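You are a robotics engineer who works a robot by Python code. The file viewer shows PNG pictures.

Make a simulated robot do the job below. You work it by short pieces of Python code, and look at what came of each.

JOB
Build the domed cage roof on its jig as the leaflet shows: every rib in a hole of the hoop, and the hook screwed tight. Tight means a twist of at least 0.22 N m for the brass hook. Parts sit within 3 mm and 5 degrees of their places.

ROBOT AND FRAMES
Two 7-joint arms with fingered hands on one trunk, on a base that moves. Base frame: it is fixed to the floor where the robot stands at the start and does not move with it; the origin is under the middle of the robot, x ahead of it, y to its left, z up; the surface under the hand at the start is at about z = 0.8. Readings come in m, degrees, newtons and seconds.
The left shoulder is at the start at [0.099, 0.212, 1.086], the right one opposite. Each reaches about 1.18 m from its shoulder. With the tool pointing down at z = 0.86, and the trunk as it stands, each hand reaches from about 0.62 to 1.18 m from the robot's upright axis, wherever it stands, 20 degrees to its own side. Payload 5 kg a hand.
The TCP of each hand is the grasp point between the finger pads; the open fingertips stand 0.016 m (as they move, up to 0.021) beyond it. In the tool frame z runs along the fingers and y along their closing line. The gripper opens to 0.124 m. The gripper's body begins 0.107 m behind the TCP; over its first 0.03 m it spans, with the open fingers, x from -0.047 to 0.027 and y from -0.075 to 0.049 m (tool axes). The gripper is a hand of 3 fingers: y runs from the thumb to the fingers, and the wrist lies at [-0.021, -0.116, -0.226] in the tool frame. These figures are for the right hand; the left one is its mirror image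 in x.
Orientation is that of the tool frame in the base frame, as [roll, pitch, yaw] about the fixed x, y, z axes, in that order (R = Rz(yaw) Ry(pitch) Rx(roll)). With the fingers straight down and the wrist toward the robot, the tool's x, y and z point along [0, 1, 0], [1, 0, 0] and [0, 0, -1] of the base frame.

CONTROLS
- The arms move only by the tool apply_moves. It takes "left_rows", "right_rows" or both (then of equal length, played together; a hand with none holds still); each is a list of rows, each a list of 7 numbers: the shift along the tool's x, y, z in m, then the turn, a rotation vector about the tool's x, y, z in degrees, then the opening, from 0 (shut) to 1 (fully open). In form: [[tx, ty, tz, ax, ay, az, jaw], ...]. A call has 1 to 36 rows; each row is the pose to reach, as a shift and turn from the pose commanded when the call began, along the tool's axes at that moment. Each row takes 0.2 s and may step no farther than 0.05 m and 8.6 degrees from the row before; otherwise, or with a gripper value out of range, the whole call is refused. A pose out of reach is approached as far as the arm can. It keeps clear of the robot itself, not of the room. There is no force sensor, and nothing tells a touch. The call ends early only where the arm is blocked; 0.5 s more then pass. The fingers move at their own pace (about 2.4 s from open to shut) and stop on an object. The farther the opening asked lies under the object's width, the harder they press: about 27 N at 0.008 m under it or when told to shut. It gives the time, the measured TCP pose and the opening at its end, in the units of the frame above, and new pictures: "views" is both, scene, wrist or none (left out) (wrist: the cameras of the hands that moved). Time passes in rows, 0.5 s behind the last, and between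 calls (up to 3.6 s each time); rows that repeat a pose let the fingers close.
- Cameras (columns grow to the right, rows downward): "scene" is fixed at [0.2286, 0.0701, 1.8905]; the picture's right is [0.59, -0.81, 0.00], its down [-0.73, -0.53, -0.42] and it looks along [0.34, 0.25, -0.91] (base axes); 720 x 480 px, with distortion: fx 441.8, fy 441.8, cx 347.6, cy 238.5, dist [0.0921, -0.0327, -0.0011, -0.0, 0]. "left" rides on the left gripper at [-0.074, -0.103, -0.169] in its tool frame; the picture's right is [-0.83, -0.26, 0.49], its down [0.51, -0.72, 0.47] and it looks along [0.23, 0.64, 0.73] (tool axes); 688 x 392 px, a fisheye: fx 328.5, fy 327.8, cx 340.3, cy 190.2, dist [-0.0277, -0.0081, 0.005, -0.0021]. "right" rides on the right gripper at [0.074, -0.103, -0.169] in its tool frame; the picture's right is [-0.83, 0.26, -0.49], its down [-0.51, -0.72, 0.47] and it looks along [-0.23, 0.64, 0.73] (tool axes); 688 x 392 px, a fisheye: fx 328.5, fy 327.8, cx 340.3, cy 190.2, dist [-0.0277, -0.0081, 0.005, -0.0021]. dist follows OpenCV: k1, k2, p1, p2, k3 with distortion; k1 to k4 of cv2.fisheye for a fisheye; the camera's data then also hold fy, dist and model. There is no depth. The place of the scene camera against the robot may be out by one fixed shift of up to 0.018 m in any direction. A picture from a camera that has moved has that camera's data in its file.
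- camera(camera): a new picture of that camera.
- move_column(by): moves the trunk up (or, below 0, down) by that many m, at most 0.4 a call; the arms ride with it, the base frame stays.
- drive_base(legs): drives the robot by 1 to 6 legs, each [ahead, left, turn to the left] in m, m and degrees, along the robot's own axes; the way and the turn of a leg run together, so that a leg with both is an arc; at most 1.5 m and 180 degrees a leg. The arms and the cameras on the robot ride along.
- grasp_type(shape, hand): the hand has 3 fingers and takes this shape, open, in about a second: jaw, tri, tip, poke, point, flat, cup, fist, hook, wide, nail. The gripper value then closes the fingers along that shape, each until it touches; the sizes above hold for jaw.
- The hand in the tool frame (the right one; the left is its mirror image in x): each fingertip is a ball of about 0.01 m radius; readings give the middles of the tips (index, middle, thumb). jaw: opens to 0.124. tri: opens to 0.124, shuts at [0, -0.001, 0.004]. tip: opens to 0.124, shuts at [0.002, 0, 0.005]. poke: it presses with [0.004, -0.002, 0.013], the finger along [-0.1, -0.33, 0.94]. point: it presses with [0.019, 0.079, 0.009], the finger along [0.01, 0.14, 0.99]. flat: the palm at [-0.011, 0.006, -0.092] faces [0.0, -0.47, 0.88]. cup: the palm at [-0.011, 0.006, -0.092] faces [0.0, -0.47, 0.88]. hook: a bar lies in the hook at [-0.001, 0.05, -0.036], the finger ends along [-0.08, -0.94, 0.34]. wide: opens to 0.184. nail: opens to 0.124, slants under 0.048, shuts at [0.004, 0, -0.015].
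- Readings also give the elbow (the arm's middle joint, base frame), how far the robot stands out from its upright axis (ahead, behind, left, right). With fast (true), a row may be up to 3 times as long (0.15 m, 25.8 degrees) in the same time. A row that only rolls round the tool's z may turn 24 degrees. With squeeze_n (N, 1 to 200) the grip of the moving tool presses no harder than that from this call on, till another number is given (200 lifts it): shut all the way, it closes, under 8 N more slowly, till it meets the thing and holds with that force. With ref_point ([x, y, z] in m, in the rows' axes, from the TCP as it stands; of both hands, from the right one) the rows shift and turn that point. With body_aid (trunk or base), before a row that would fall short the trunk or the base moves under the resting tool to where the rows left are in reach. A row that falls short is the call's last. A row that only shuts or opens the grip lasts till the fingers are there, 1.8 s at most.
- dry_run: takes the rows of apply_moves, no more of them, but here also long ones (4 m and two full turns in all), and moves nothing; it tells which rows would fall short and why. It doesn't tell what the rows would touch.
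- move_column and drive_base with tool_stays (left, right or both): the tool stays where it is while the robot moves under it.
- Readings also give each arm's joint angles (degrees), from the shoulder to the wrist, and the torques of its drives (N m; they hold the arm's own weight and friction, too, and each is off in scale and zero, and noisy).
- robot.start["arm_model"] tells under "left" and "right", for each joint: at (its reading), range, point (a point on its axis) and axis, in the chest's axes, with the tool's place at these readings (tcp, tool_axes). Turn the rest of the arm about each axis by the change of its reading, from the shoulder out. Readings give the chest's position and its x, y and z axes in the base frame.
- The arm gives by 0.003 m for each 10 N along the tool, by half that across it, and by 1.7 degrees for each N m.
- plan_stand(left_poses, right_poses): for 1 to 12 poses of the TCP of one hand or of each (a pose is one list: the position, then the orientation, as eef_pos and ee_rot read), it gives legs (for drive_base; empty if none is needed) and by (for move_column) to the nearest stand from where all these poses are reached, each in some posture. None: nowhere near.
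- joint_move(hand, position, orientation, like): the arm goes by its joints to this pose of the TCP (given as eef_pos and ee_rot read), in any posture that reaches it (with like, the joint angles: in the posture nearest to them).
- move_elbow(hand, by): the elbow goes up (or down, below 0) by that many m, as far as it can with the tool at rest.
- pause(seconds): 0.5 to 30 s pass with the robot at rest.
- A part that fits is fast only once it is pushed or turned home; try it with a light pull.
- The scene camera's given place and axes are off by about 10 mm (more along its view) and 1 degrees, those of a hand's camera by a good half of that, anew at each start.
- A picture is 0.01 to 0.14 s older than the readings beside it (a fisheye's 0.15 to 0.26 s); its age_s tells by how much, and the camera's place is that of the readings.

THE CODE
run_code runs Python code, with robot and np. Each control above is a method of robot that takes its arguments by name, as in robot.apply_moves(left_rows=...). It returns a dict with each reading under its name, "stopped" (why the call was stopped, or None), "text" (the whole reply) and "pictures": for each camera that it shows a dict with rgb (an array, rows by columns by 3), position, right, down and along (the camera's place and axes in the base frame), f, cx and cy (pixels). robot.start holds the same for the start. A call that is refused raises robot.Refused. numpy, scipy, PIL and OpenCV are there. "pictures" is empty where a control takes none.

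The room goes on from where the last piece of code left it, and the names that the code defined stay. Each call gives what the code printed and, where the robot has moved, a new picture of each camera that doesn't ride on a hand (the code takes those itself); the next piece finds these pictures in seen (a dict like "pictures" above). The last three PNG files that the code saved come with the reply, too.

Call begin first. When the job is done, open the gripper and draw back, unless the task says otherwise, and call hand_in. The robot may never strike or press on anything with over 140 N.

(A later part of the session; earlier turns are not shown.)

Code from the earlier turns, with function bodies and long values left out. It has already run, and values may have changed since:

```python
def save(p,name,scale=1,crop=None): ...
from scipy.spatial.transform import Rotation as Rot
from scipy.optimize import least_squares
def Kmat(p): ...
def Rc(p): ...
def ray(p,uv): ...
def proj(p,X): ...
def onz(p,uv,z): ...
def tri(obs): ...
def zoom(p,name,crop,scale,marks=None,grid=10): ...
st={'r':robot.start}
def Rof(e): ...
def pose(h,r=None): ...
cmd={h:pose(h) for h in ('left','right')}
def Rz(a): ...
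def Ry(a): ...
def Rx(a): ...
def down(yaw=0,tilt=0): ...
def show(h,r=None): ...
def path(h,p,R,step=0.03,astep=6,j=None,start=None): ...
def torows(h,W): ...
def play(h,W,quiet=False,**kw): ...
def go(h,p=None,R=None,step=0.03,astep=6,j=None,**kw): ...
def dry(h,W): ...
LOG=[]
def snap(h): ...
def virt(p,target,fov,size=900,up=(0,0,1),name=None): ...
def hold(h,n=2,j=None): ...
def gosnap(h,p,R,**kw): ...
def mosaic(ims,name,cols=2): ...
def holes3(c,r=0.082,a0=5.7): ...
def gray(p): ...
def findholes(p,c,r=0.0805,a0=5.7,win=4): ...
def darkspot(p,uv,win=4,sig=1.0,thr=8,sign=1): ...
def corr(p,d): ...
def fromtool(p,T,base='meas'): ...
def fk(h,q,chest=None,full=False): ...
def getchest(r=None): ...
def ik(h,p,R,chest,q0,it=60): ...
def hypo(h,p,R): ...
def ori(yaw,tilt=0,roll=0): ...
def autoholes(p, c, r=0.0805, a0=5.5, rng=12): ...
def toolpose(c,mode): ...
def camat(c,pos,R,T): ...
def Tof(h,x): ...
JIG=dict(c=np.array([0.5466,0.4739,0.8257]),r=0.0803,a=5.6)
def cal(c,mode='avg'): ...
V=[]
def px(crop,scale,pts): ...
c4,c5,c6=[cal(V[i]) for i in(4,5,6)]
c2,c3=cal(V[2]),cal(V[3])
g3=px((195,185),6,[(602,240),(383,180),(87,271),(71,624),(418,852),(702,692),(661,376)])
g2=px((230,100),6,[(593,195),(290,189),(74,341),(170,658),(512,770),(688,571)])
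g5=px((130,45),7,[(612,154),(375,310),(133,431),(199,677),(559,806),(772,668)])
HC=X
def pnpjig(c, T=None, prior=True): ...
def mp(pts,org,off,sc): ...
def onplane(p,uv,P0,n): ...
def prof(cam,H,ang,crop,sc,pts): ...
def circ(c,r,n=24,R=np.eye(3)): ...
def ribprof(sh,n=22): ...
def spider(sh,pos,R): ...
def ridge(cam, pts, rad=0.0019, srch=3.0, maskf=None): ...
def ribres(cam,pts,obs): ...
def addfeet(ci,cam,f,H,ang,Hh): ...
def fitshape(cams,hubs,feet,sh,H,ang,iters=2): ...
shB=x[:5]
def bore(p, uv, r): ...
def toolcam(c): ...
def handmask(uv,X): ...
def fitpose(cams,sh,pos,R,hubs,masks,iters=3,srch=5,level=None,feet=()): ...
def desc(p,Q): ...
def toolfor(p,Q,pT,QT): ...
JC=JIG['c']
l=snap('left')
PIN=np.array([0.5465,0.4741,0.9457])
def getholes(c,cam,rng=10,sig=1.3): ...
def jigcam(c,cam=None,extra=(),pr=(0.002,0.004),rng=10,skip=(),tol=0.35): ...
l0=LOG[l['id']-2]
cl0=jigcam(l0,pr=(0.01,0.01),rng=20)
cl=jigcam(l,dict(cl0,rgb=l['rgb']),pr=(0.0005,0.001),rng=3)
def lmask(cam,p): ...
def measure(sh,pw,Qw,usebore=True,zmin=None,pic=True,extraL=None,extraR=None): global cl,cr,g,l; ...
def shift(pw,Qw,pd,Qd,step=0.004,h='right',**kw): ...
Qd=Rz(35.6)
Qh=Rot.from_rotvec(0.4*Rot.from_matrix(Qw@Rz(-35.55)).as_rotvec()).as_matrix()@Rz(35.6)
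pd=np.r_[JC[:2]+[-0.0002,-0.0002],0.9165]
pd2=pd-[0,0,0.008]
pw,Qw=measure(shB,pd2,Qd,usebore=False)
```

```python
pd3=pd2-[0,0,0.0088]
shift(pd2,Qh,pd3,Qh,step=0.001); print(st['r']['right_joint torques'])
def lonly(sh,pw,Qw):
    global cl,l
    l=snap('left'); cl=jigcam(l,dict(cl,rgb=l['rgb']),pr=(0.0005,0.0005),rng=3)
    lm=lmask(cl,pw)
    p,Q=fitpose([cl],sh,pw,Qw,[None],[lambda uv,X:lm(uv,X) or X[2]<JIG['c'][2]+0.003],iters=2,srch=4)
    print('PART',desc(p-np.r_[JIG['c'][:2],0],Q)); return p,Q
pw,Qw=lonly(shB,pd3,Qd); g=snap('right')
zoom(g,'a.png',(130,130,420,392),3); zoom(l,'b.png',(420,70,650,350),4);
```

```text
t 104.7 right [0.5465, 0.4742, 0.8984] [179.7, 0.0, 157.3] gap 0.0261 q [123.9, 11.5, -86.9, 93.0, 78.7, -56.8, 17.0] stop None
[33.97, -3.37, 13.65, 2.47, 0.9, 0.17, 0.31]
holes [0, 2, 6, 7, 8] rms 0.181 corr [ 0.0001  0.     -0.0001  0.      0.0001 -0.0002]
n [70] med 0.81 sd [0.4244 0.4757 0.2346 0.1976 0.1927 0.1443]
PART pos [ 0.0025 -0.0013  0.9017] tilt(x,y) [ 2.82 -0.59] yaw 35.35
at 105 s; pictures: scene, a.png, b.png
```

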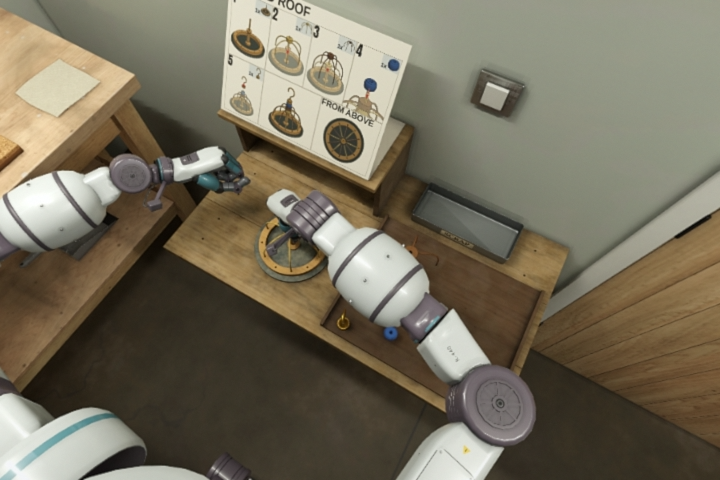

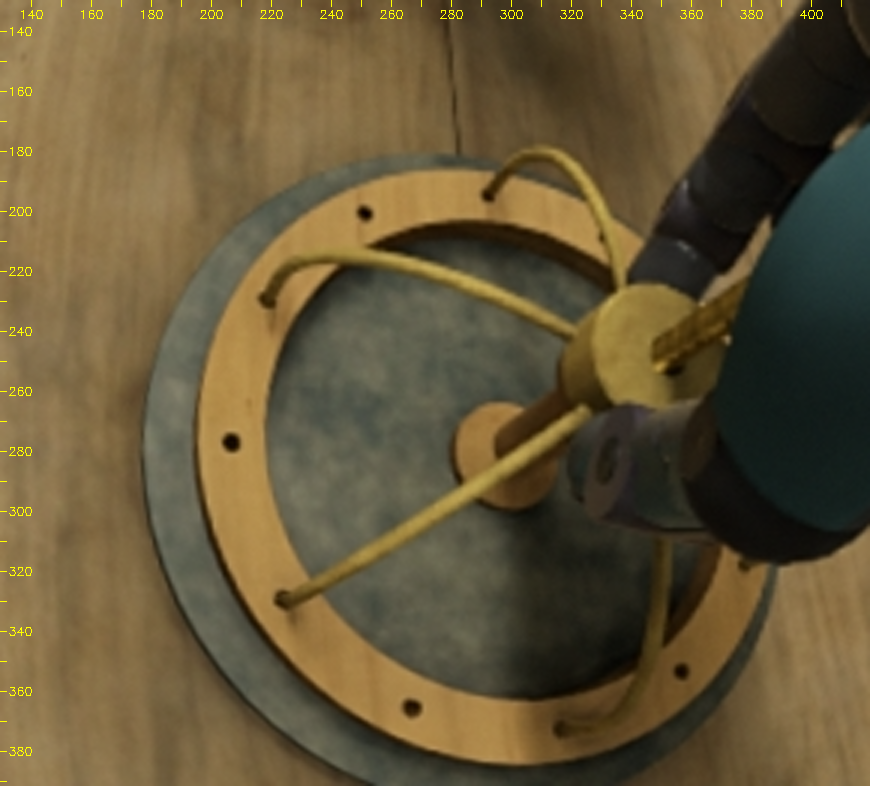

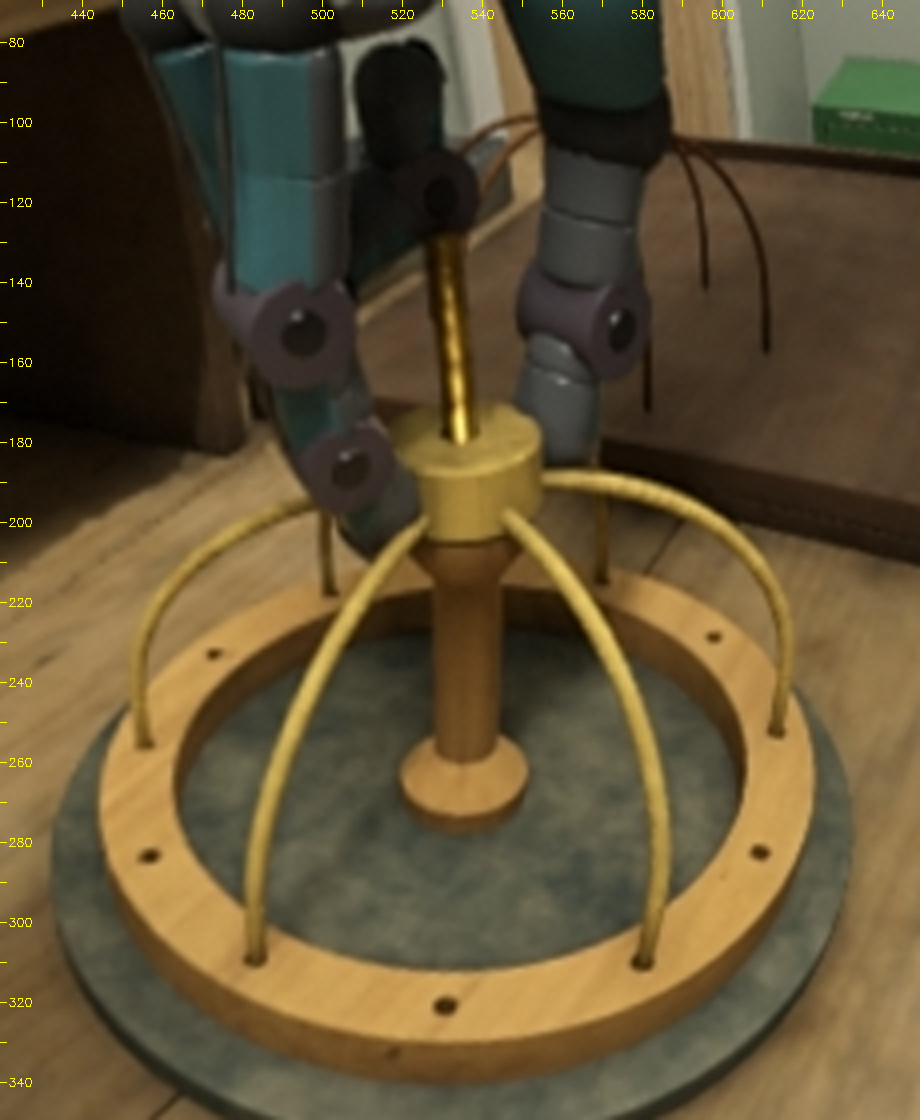

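```python
go('right',cmd['right'][0]+[0,0,0.001],quiet=True)
play('right',hold('right',4,0.48)); 
g=gosnap('right',cmd['right'][0]+[0,0,0.10],ori(65),step=0.012)
l=snap('left')
clg=jigcam(LOG[l0['id']],cl0,pr=(0.001,0.001),rng=3)
cl=jigcam(l,dict(cl0,rgb=l['rgb']),pr=(0.0005,0.0005),rng=3,skip=(1,3,5,7,9,11))
cr=jigcam(g,skip=(1,3,5,7,9,11))
pS=np.r_[JC[:2],0.9004]
zoom(l,'b.png',(430,120,640,340),5,marks=proj(cl,np.vstack([spider(shB,pS,Qd)[:,::3].reshape(-1,3),circ(pS,.0178,12),circ(pS-[0,0,.014],.0178,12),PIN])));
zoom(g,'a.png',(160,180,400,392),4,marks=proj(cr,np.vstack([spider(shB,pS,Qd)[:,::3].reshape(-1,3),circ(pS,.0178,12),PIN])));
```

```text
t 107.6 right [0.547, 0.4743, 0.8969] [179.5, 0.1, 157.5] gap 0.0604 q [123.7, 11.5, -87.1, 93.3, 78.4, -56.7, 17.1] stop None
t 110.0 right [0.5479, 0.4748, 0.9962] [180.0, -0.1, 154.8] gap 0.0604 q [130.6, 10.9, -82.9, 92.0, 84.3, -62.6, 19.1] stop None
holes [0, 1, 2, 3, 5, 6, 7, 8, 9, 11] rms 0.103 corr [ 0. -0. -0. -0. -0.  0.]
holes [0, 2, 6, 8] rms 0.114 corr [ 0.0005  0.0008  0.0003 -0.0002  0.      0.0001]
holes [2, 4, 6, 8, 10] rms 0.151 corr [ 0.0001  0.0005 -0.0007 -0.0003 -0.0006 -0.0002]
at 110 s; pictures: scene, b.png, a.png
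```

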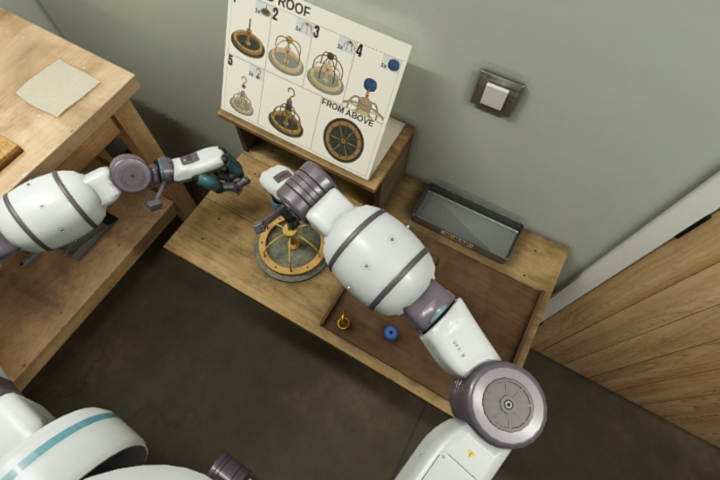

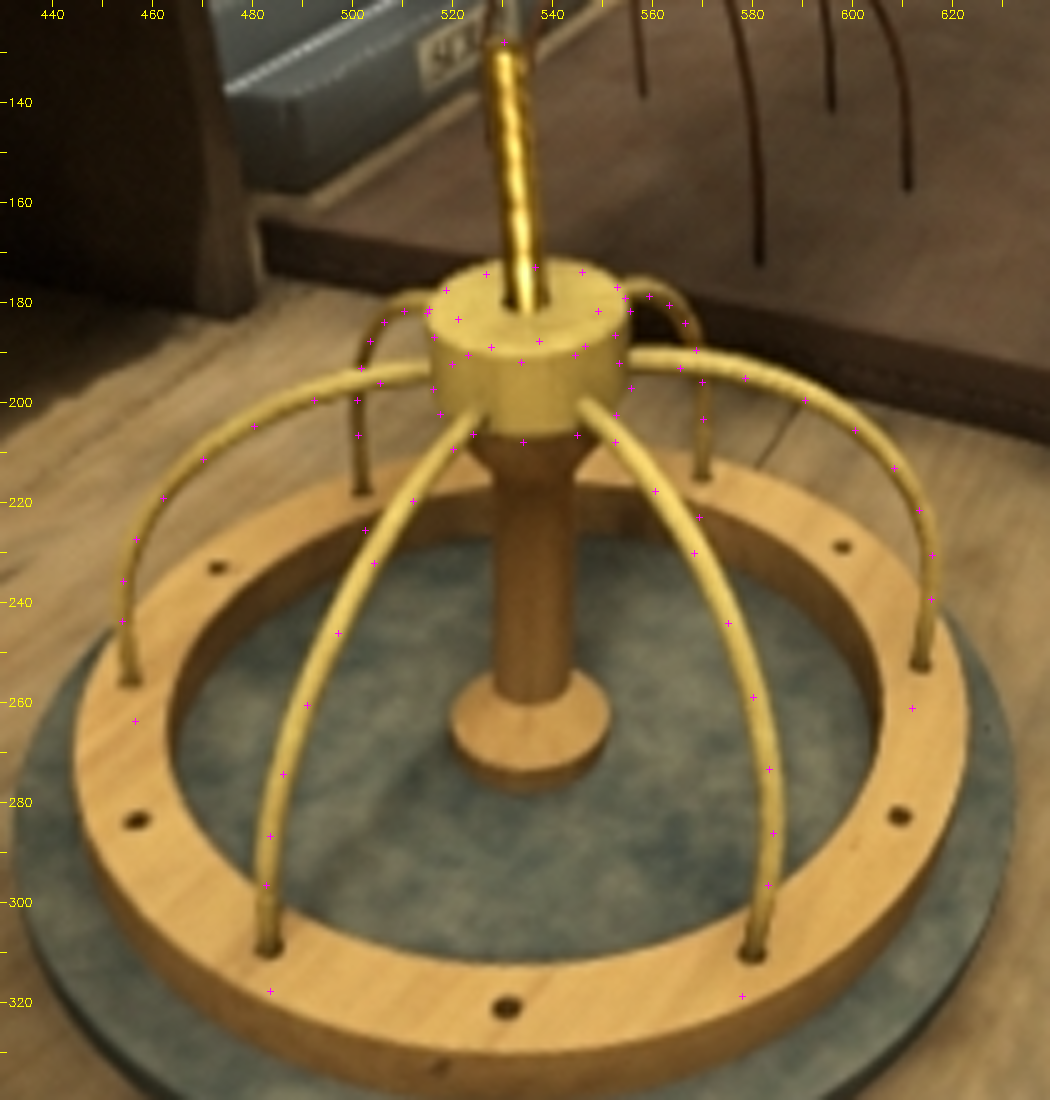

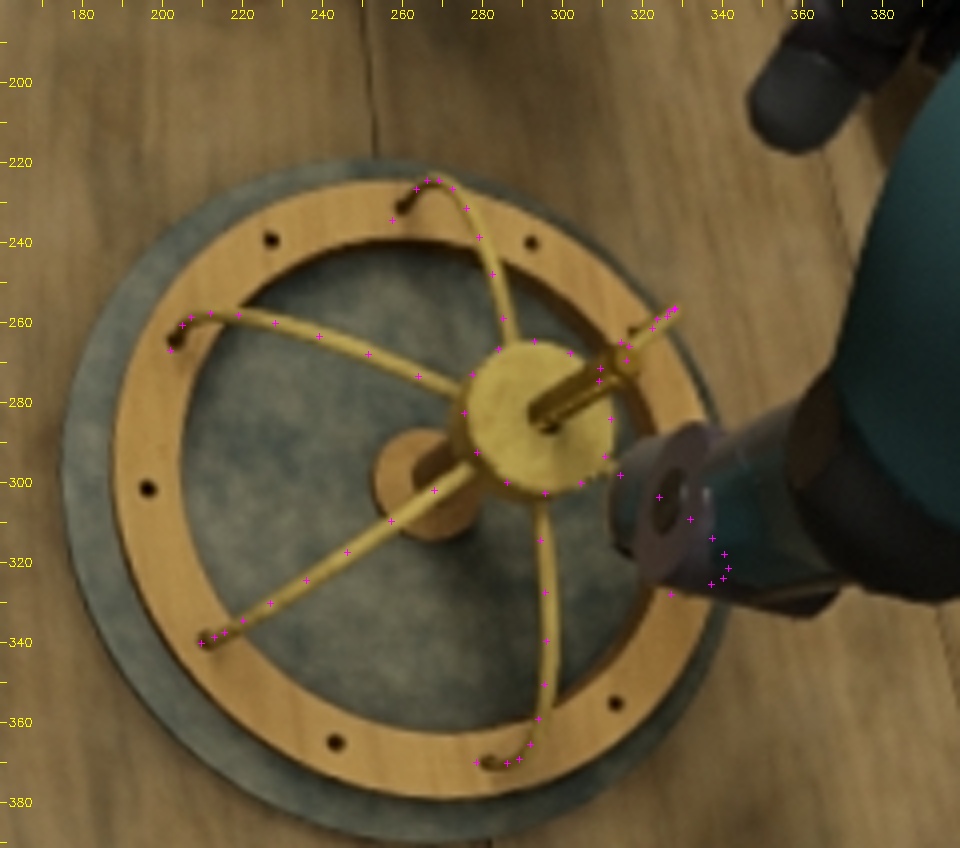

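```python
go('right',[0.60,0.33,1.03],ori(50))
go('right',[0.663,0.197,1.02],ori(43))
g=gosnap('right',[0.663,0.197,0.955],ori(43),step=0.015)
camsC=[c2,c3,cal(V[4]),c5,cal(g)]; picsC=[V[2],V[3],V[4],V[5],g]
hubsC=[bore(v,proj(c,HC),r_) for v,c,r_ in zip(picsC,camsC,(3,3.5,2.2,2,5))]; print(hubsC)
feetC=addfeet(0,c2,g2[1:],HC,13,.103)+addfeet(1,c3,g3[1:],HC,13,.103)+addfeet(3,c5,g5[2:],HC,13,.103)
x,obs=fitshape(camsC,hubsC,feetC,np.array([0.0174,0.0109,0.063,1.03,0.102]),HC,13.0); shC=x[:5]; HC=x[5:8]; aC=x[8]; print(x[9:].reshape(-1,6))
q=corr(camsC[4],x[33:39]); zoom(g,'a.png',(190,130,460,392),4,marks=proj(q,spider(shC,HC,Rz(aC)).reshape(-1,3)));
```

```text
t 112.3 right [0.6009, 0.3278, 1.0297] [-180.0, 0.3, 140.1] gap 0.0604 q [133.5, 24.9, -82.7, 97.7, 83.4, -65.9, 26.0] stop None
t 114.5 right [0.6639, 0.197, 1.0199] [179.8, 0.2, 133.2] gap 0.0604 q [130.1, 35.3, -80.3, 95.8, 83.4, -66.9, 19.4] stop None
t 115.9 right [0.6632, 0.1972, 0.9567] [179.8, 0.2, 133.2] gap 0.0604 q [128.1, 36.3, -84.8, 97.7, 80.4, -61.5, 21.1] stop None
[array([328.6364, 132.1426]), array([294.9296, 224.5876]), array([303.7729,  99.4231]), array([217.0957,  66.5284]), array([318.9161, 266.0726])]
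[81, 68, 84, 47, 47] [ 0.0161  0.0106  0.0739  0.9624  0.1036  0.6619  0.198   0.9155 13.0069] 0.6353181971210151
[78, 63, 79, 50, 45] [ 0.0179  0.0105  0.0719  1.0115  0.1035  0.6616  0.1976  0.9154 12.995 ] 0.5017194743167002
[[-0.0002  0.0002  0.0002  0.0042  0.0004  0.005 ]
 [-0.0006  0.0002  0.0002  0.0016 -0.0004  0.0015]
 [ 0.0004 -0.0005  0.0002  0.0021  0.0016  0.004 ]
 [-0.0007 -0.0007 -0.0004  0.0039 -0.0028 -0.    ]
 [ 0.0017  0.0019 -0.0003  0.0027 -0.0039  0.0017]]
at 116 s; pictures: scene, a.png
```

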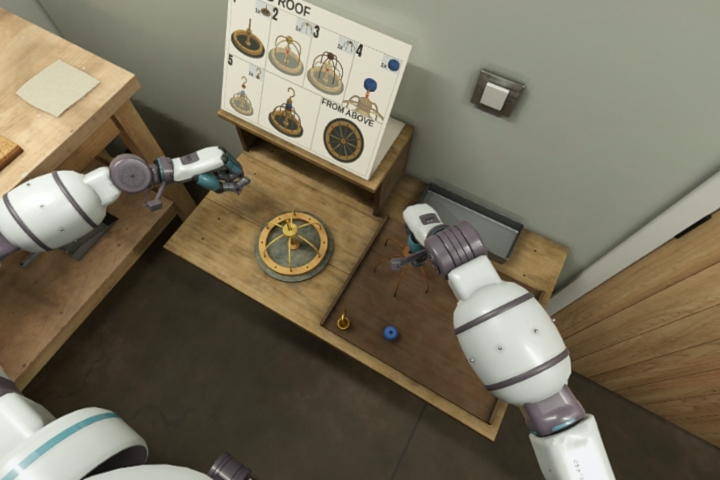

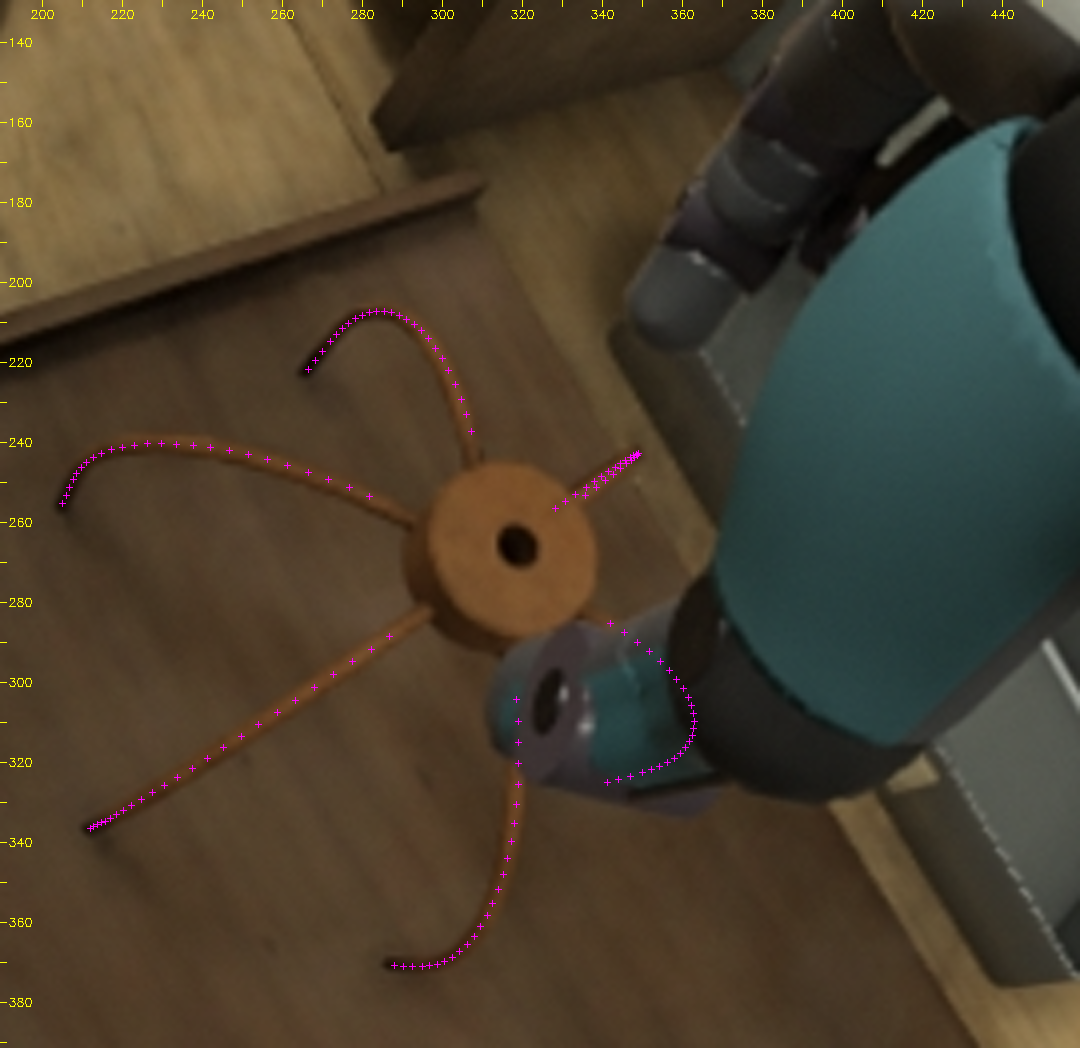

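```python
tp,tR=toolpose(g,'avg')
pT,QT=fitpose([toolcam(g)],shC,tR.T@(HC-tp),tR.T@Rz(aC),[hubsC[4]],[handmask],level=tR.T@[0,0,1]); print(desc(pT,QT))
p0,R0c=cmd['right']; goal=np.array([0.0006,-0.001,-0.0025])
g=gosnap('right',p0+R0c@(pT-goal),R0c,step=0.008)
hb=bore(g,proj(toolcam(g),goal),6)
pT,QT=fitpose([toolcam(g)],shC,goal,QT,[hb],[handmask],level=tR.T@[0,0,1]); print(desc(pT,QT))
zoom(g,'a.png',(190,130,460,392),3,marks=proj(toolcam(g),spider(shC,pT,QT).reshape(-1,3)));
```

```text
n [43] med 1.08 sd [0.3226 0.4594 0.8547 0.1096 0.1726 0.1069]
pos [ 0.0026 -0.0003  0.0406] tilt(x,y) [0.2  0.24] yaw 120.35
t 117.6 right [0.6639, 0.1998, 0.9126] [179.8, 0.2, 133.2] gap 0.0604 q [125.4, 36.4, -86.4, 98.3, 77.3, -58.7, 22.1] stop None
n [39] med 0.71 sd [0.2041 0.5797 0.3129 0.3345 0.1139 0.0962]
pos [-0.001  -0.0002 -0.0003] tilt(x,y) [-0.16  0.65] yaw 119.88
at 118 s; pictures: scene, a.png
```

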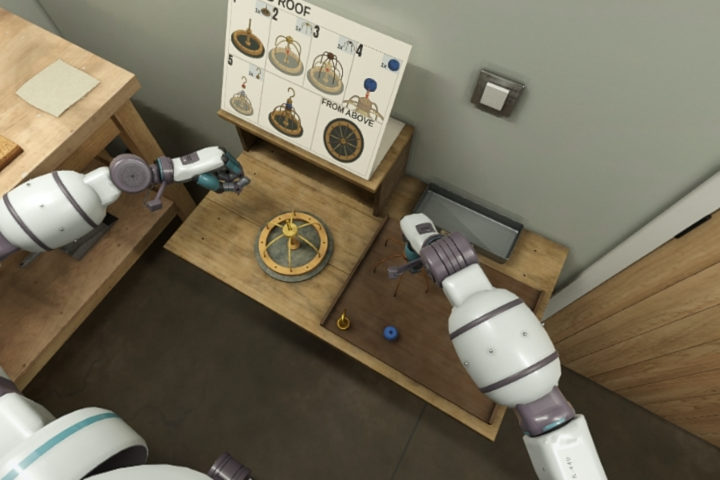

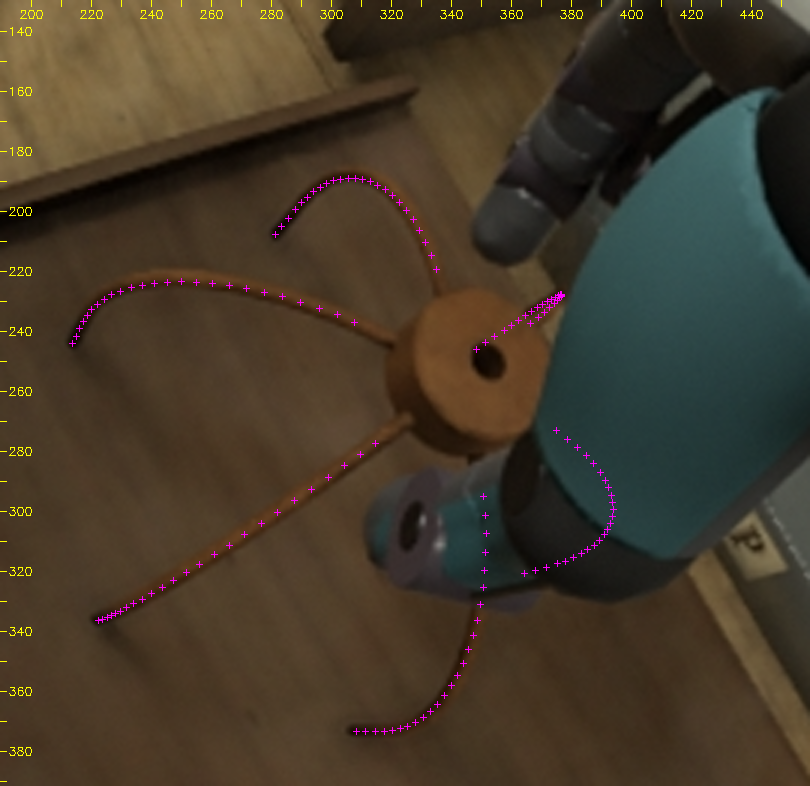

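```python
p0,R0c=cmd['right']
go('right',p0+R0c@[-0.0007,0,0.0008],quiet=True)
play('right',hold('right',3,0.34),quiet=True)
play('right',hold('right',6,0.0)); print(st['r']['right_fingertips'])
g=gosnap('right',cmd['right'][0]+[0,0,0.04],cmd['right'][1],step=0.008)
hb=bore(g,(352,248),6); pT,QT=fitpose([toolcam(g)],shC,np.array([0.001,-0.0013,-0.0035]),QT,[hb],[handmask]); print(hb,desc(pT,QT))
zoom(g,'a.png',(190,130,460,392),3,marks=proj(toolcam(g),spider(shC,pT,QT).reshape(-1,3)));
```

```text
t 121.9 right [0.6625, 0.1972, 0.9126] [179.8, 0.2, 133.2] gap 0.0299 q [125.3, 36.4, -86.4, 98.3, 77.3, -58.7, 22.1] stop None
[[0.0023, 0.0245, 0.0047], [-0.0125, -0.0033, -0.0697], [0.0008, -0.0236, 0.0032]]
t 123.4 right [0.6633, 0.1991, 0.9511] [179.8, 0.2, 133.2] gap 0.0299 q [127.4, 36.2, -84.9, 97.8, 79.8, -61.1, 21.3] stop None
n [48] med 0.58 sd [0.4606 0.2893 0.2959 0.1743 0.3197 0.1101]
[355.5753 246.3596] pos [-0.0008  0.0006 -0.0024] tilt(x,y) [-0.34  0.59] yaw 117.22
at 123 s; pictures: scene, a.png
```

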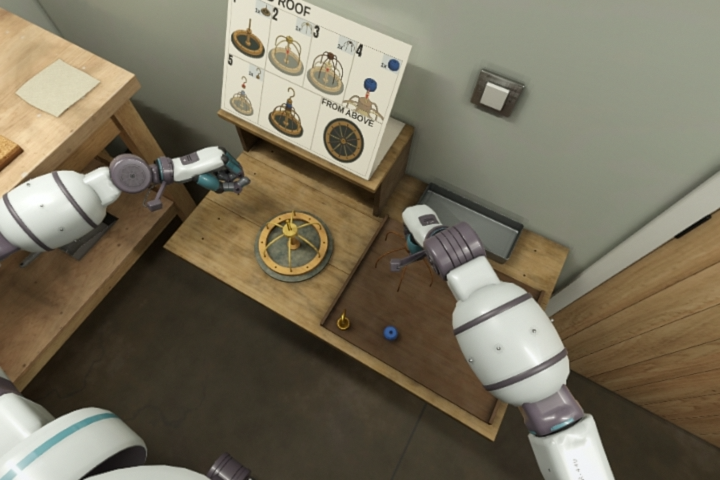

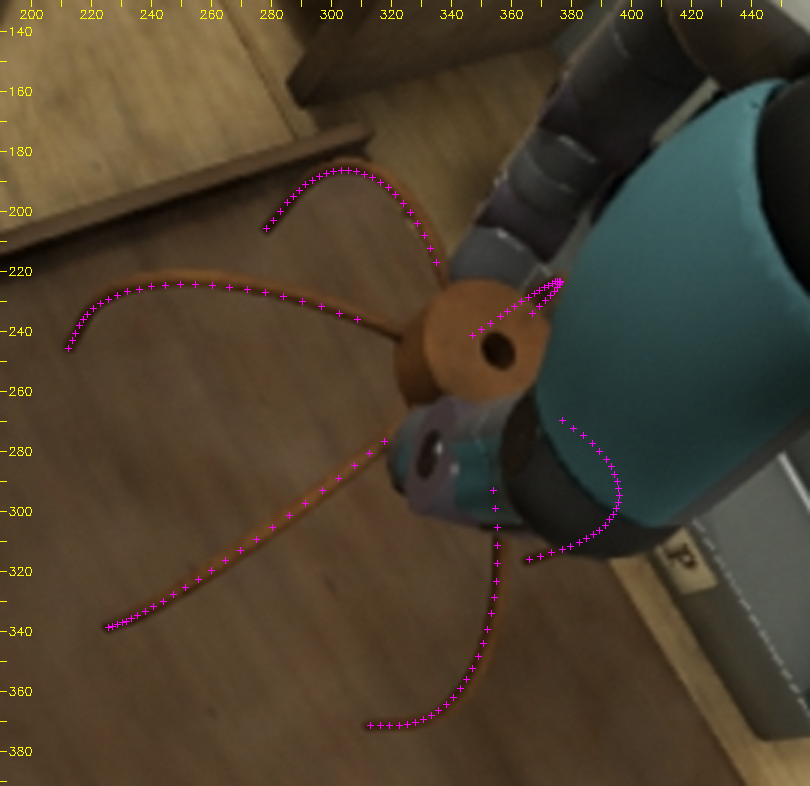

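```python
go('right',[0.64,0.21,1.09],None,step=0.02,quiet=True)
go('right',[0.56,0.32,1.09],None,step=0.025,quiet=True)
Qd=Rz(5.6); QT0=np.diag([1,-1,-1.])@Rz(-117.5)
print(desc(pT,QT0))
p1,R1=toolfor(np.r_[JC[:2],1.092],Qd,pT,QT0); print(Rot.from_matrix(R1).as_euler('xyz',degrees=True))
go('right',p1,R1,step=0.025)
pd=np.r_[JC[:2],0.975]; p2,R2=toolfor(pd,Qd,pT,QT0)
W=path('right',p2,R2,0.012); play('right',W+[W[-1]]*2)
g=snap('right'); l=snap('left')
odd=(1,3,5,7,9,11)
cl=jigcam(l,dict(cl0,rgb=l['rgb']),pr=(0.0005,0.0005),rng=3,skip=odd); cr=jigcam(g,skip=odd,rng=6)
zoom(g,'a.png',(130,130,420,392),4,marks=proj(cr,spider(shC,pd,Qd)[:,::3].reshape(-1,3))); zoom(l,'b.png',(420,70,650,350),4,marks=proj(cl,spider(shC,pd,Qd)[:,::3].reshape(-1,3)));
```

```text
pos [-0.0008  0.0006 -0.0024] tilt(x,y) [0. 0.] yaw 117.50
[180.    0.  123.1]
t 129.2 right [0.5472, 0.4727, 1.0902] [180.0, -0.2, 123.3] gap 0.0299 q [140.5, 7.8, -84.0, 92.8, 76.2, -75.2, 55.7] stop None
t 131.9 right [0.545, 0.4739, 0.9729] [180.0, -0.2, 123.3] gap 0.0295 q [134.8, 8.7, -89.9, 97.5, 68.1, -70.2, 61.2] stop None
holes [0, 2, 6, 8] rms 0.144 corr [ 0.0003  0.0009  0.0004 -0.0003  0.      0.0001]
holes [2, 4, 6, 8, 10] rms 0.071 corr [ 0.0003  0.0017 -0.0002  0.0021  0.0008 -0.0009]
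at 132 s; pictures: scene, a.png, b.png
```

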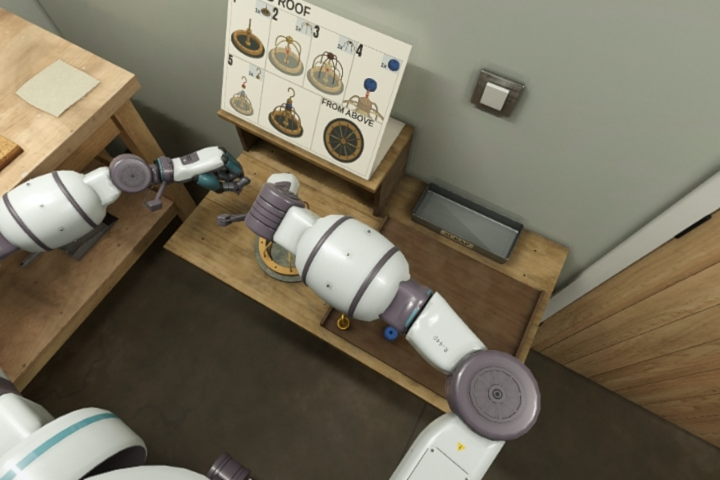

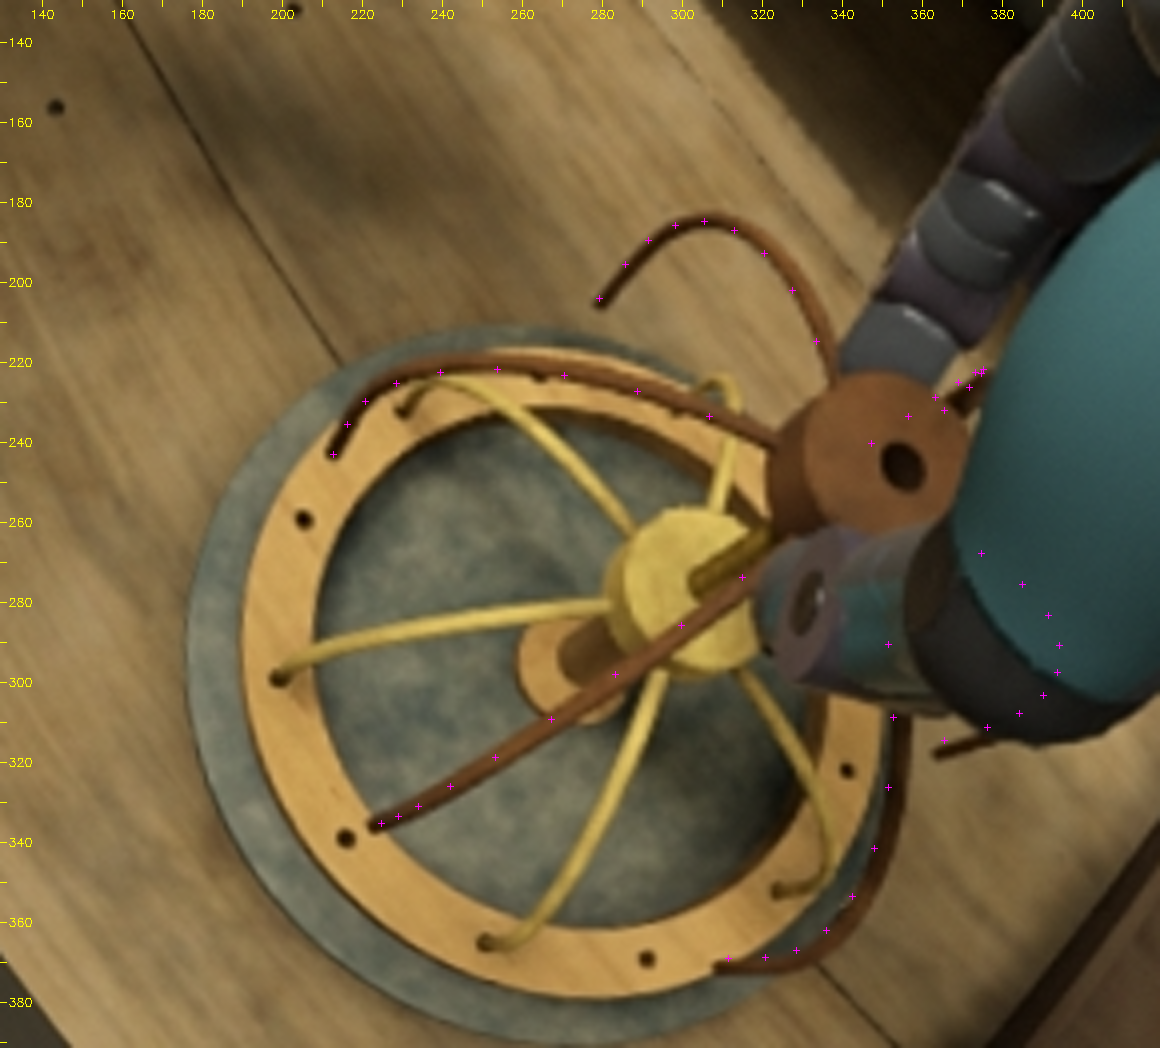

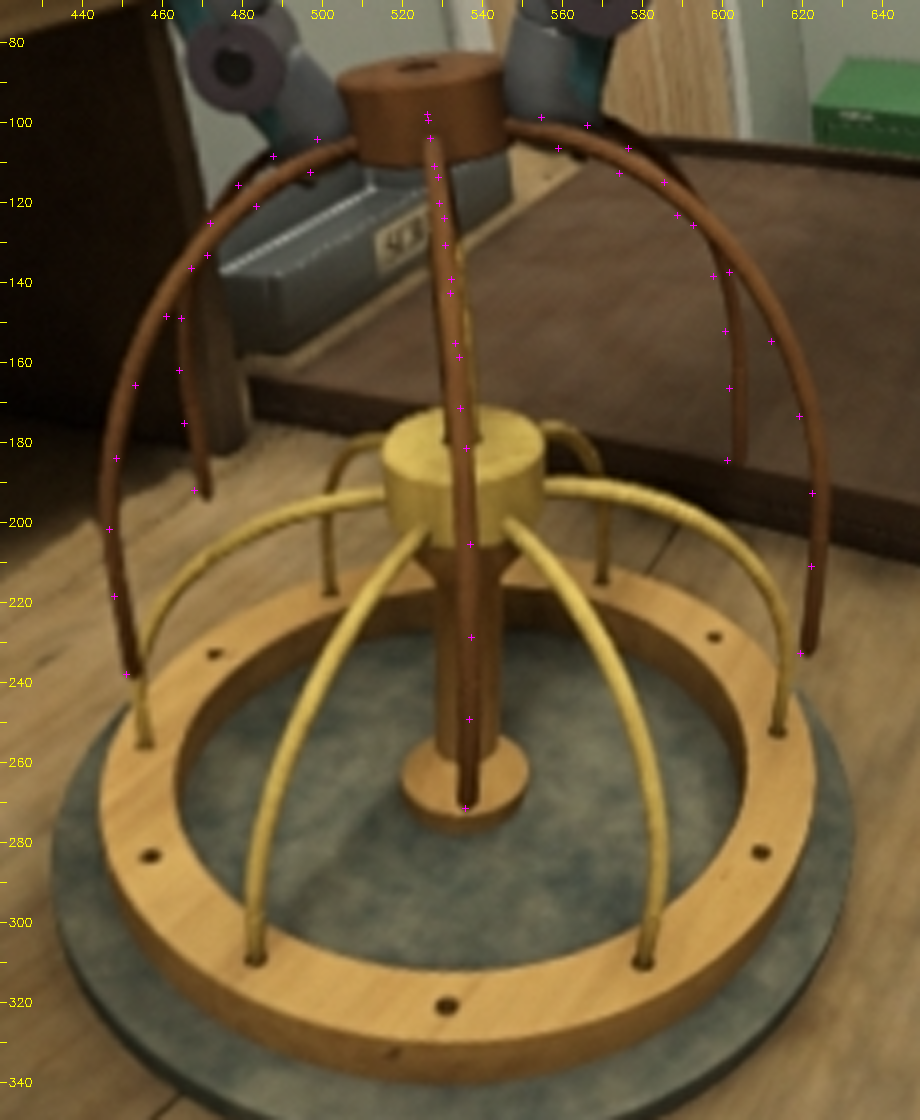

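```python
def joint(pics,cams,sh,pw,Qw,hubs,masks,feet=(),fitsh=False,iters=2,srch=4,prs=((0.0015,0.003),(0.0003,0.0003))):
    H=holes3(JIG['c'],JIG['r'],JIG['a']); x=np.zeros(6+5+6*len(cams))
    def un(x): return sh+x[6:11],pw+x[:3],Rot.from_rotvec(x[3:6]).as_matrix()@Qw,[corr(c,x[11+6*i:17+6*i]) for i,c in enumerate(cams)]
    for it in range(iters):
        s_,p,Q,cs=un(x); obs=[ridge(c,spider(s_,p,Q),srch=srch if it==0 else 2,maskf=m) for c,m in zip(cs,masks)]
        def res(x):
            s_,p,Q,cs=un(x); pts=spider(s_,p,Q); out=[x[:3]/0.01,x[3:6]/0.1,x[6:11]/(np.array([.003,.002,.02,.2,.003]) if fitsh else 1e-6)]
            for i,c in enumerate(cs):
                d=x[11+6*i:17+6*i]; k=list(pics[i]['holes'])
                out+=[ribres(c,pts,obs[i])/0.5,d[:3]/prs[i][0],d[3:]/prs[i][1],(proj(c,H[k])-np.array([pics[i]['holes'][j] for j in k])).ravel()/0.1]
                if hubs[i] is not None: out.append((proj(c,p)-hubs[i])/0.15)
            for ci,u in feet:
                F=proj(cs[ci],p+circ([0,0,-s_[4]],0.0803,6)@Q.T); out.append((F[np.linalg.norm(F-u,axis=1).argmin()]-u)/0.4)
            return np.concatenate(out)
        o=least_squares(res,x,loss='soft_l1',x_scale='jac'); x=o.x
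    s_,p,Q,cs=un(x); print('n',[len(o_) for o_ in obs],'med',np.median(np.abs(o.fun)).round(2),s_ if fitsh else '')
    print('PART',desc(p-np.r_[JIG['c'][:2],0],Q),'feet centre',(p-Q[:,2]*s_[4])-JIG['c'])
    return s_,p,Q,cs
ft=[(0,u) for u in px((130,130),4,[(600,303),(333,455),(375,825),(719,968),(940,754)])]+[(1,u) for u in px((420,70),4,[(133,675),(467,803),(808,652),(206,495)])]
hbR=bore(g,(355.5,246),6); hbL=px((420,70),4,(418,66))
shC2,pw,Qw,cs=joint([g,l],[cr,cl],np.array([0.0174,0.0105,0.064,1.0,0.102]),pd,Qd,[hbR,hbL],[handmask,lmask(cl,pd)],ft,True,3)
zoom(g,'a.png',(130,130,420,392),4,marks=proj(cs[0],spider(shC2,pw,Qw)[:,::2].reshape(-1,3))); zoom(l,'b.png',(420,70,650,350),4,marks=proj(cs[1],np.vstack([spider(shC2,pw,Qw)[:,::2].reshape(-1,3),circ(pw,.0178,12),circ(pw-[0,0,.014],.0178,12)])));
```

```text
n [74, 39] med 0.35 [0.0153 0.012  0.0668 0.9995 0.1036]
PART pos [ 0.0012 -0.0015  0.9778] tilt(x,y) [ 1.55 -0.24] yaw 4.56 feet centre [-0.0016 -0.001   0.0485]
at 132 s; pictures: a.png, b.png
```

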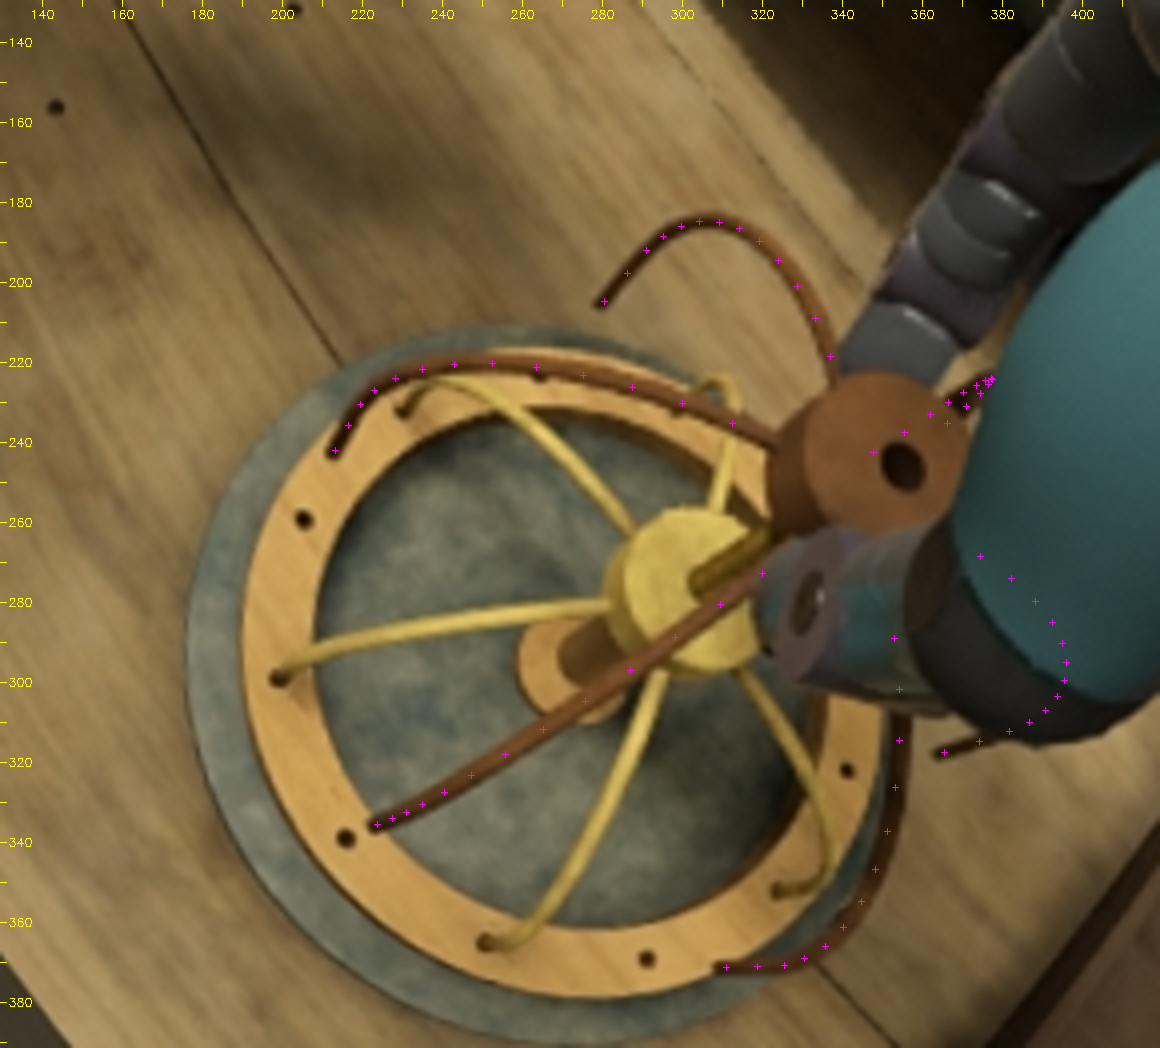

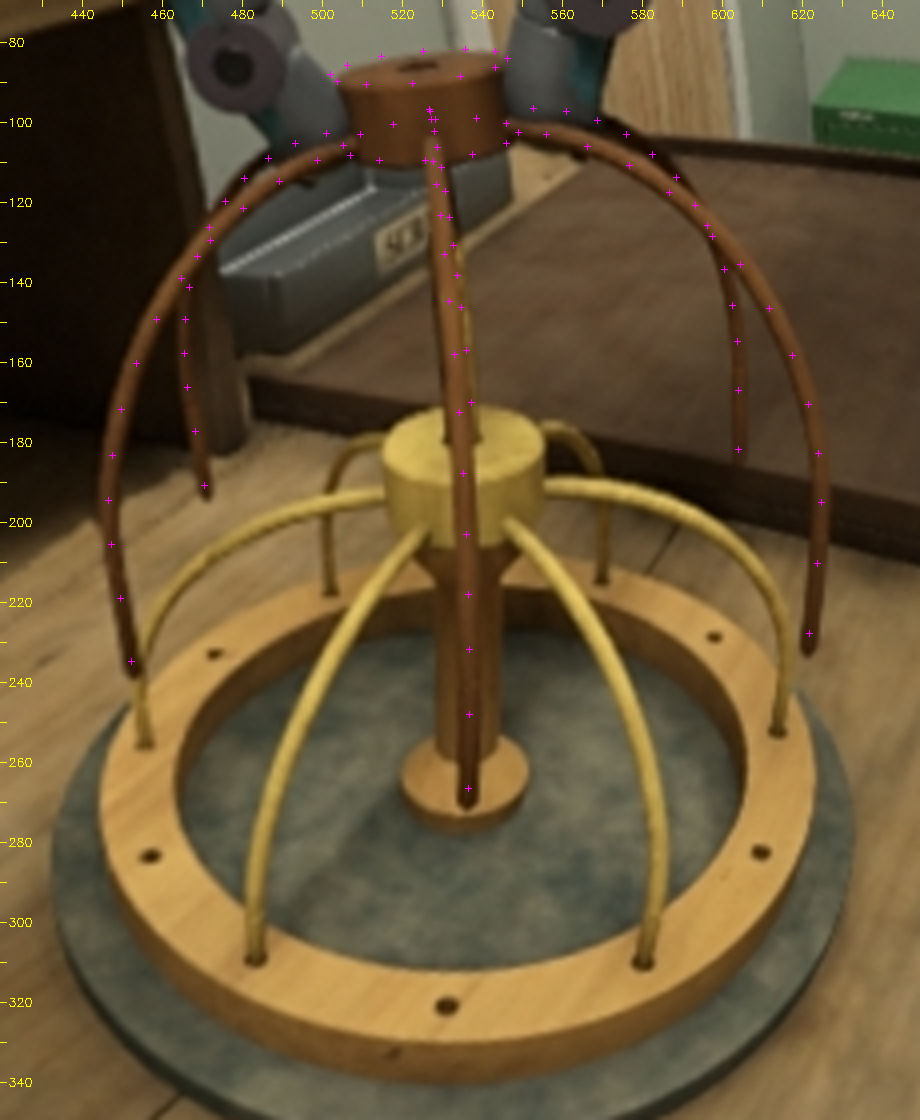

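```python
shC=shC2
def measure2(sh,pw,Qw,usebore=True,skip=odd,marks=False):
    global cl,cr,g,l,cs
    g=snap('right'); l=snap('left')
    cl=jigcam(l,dict(cl0,rgb=l['rgb']),pr=(0.0005,0.0005),rng=3,skip=skip); cr=jigcam(g,skip=skip,rng=6)
    hb=bore(g,proj(cr,pw),6) if usebore else None
    zm=lambda X: X[2]<JIG['c'][2]+0.004; lm=lmask(cl,pw)
    s_,p,Q,cs=joint([g,l],[cr,cl],sh,pw,Qw,[hb,None],[lambda uv,X:handmask(uv,X) or zm(X),lambda uv,X:lm(uv,X) or zm(X)],srch=3)
    m=np.vstack([spider(sh,p,Q)[:,::3].reshape(-1,3),circ(p,.017,12)])
    zoom(g,'a.png',(160,160,400,392),4,marks=proj(cs[0],m) if marks else None); zoom(l,'b.png',(430,80,640,340),4,marks=proj(cs[1],m) if marks else None)
    return p,Q
pd=np.r_[JC[:2],0.9645]
shift(pw,Qw,pd,Qd); pw,Qw=measure2(shC,pd,Qd,marks=True)
```

```text
t 133.2 right [0.5453, 0.475, 0.9599] [179.2, 0.8, 123.7] gap 0.0295 q [134.1, 8.5, -90.8, 98.3, 65.8, -69.8, 61.9] stop None
holes [0, 2, 6, 8] rms 0.092 corr [ 0.0003  0.001   0.0004 -0.0003  0.      0.0001]
holes [4, 6, 8, 10] rms 0.072 corr [ 0.0007  0.0014 -0.0018  0.004  -0.0024  0.0008]
n [69, 50] med 0.31 
PART pos [ 0.0002 -0.0005  0.9647] tilt(x,y) [ 0.47 -0.37] yaw 5.47 feet centre [-0.0007  0.0001  0.0354]
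at 133 s; pictures: scene, a.png, b.png
```

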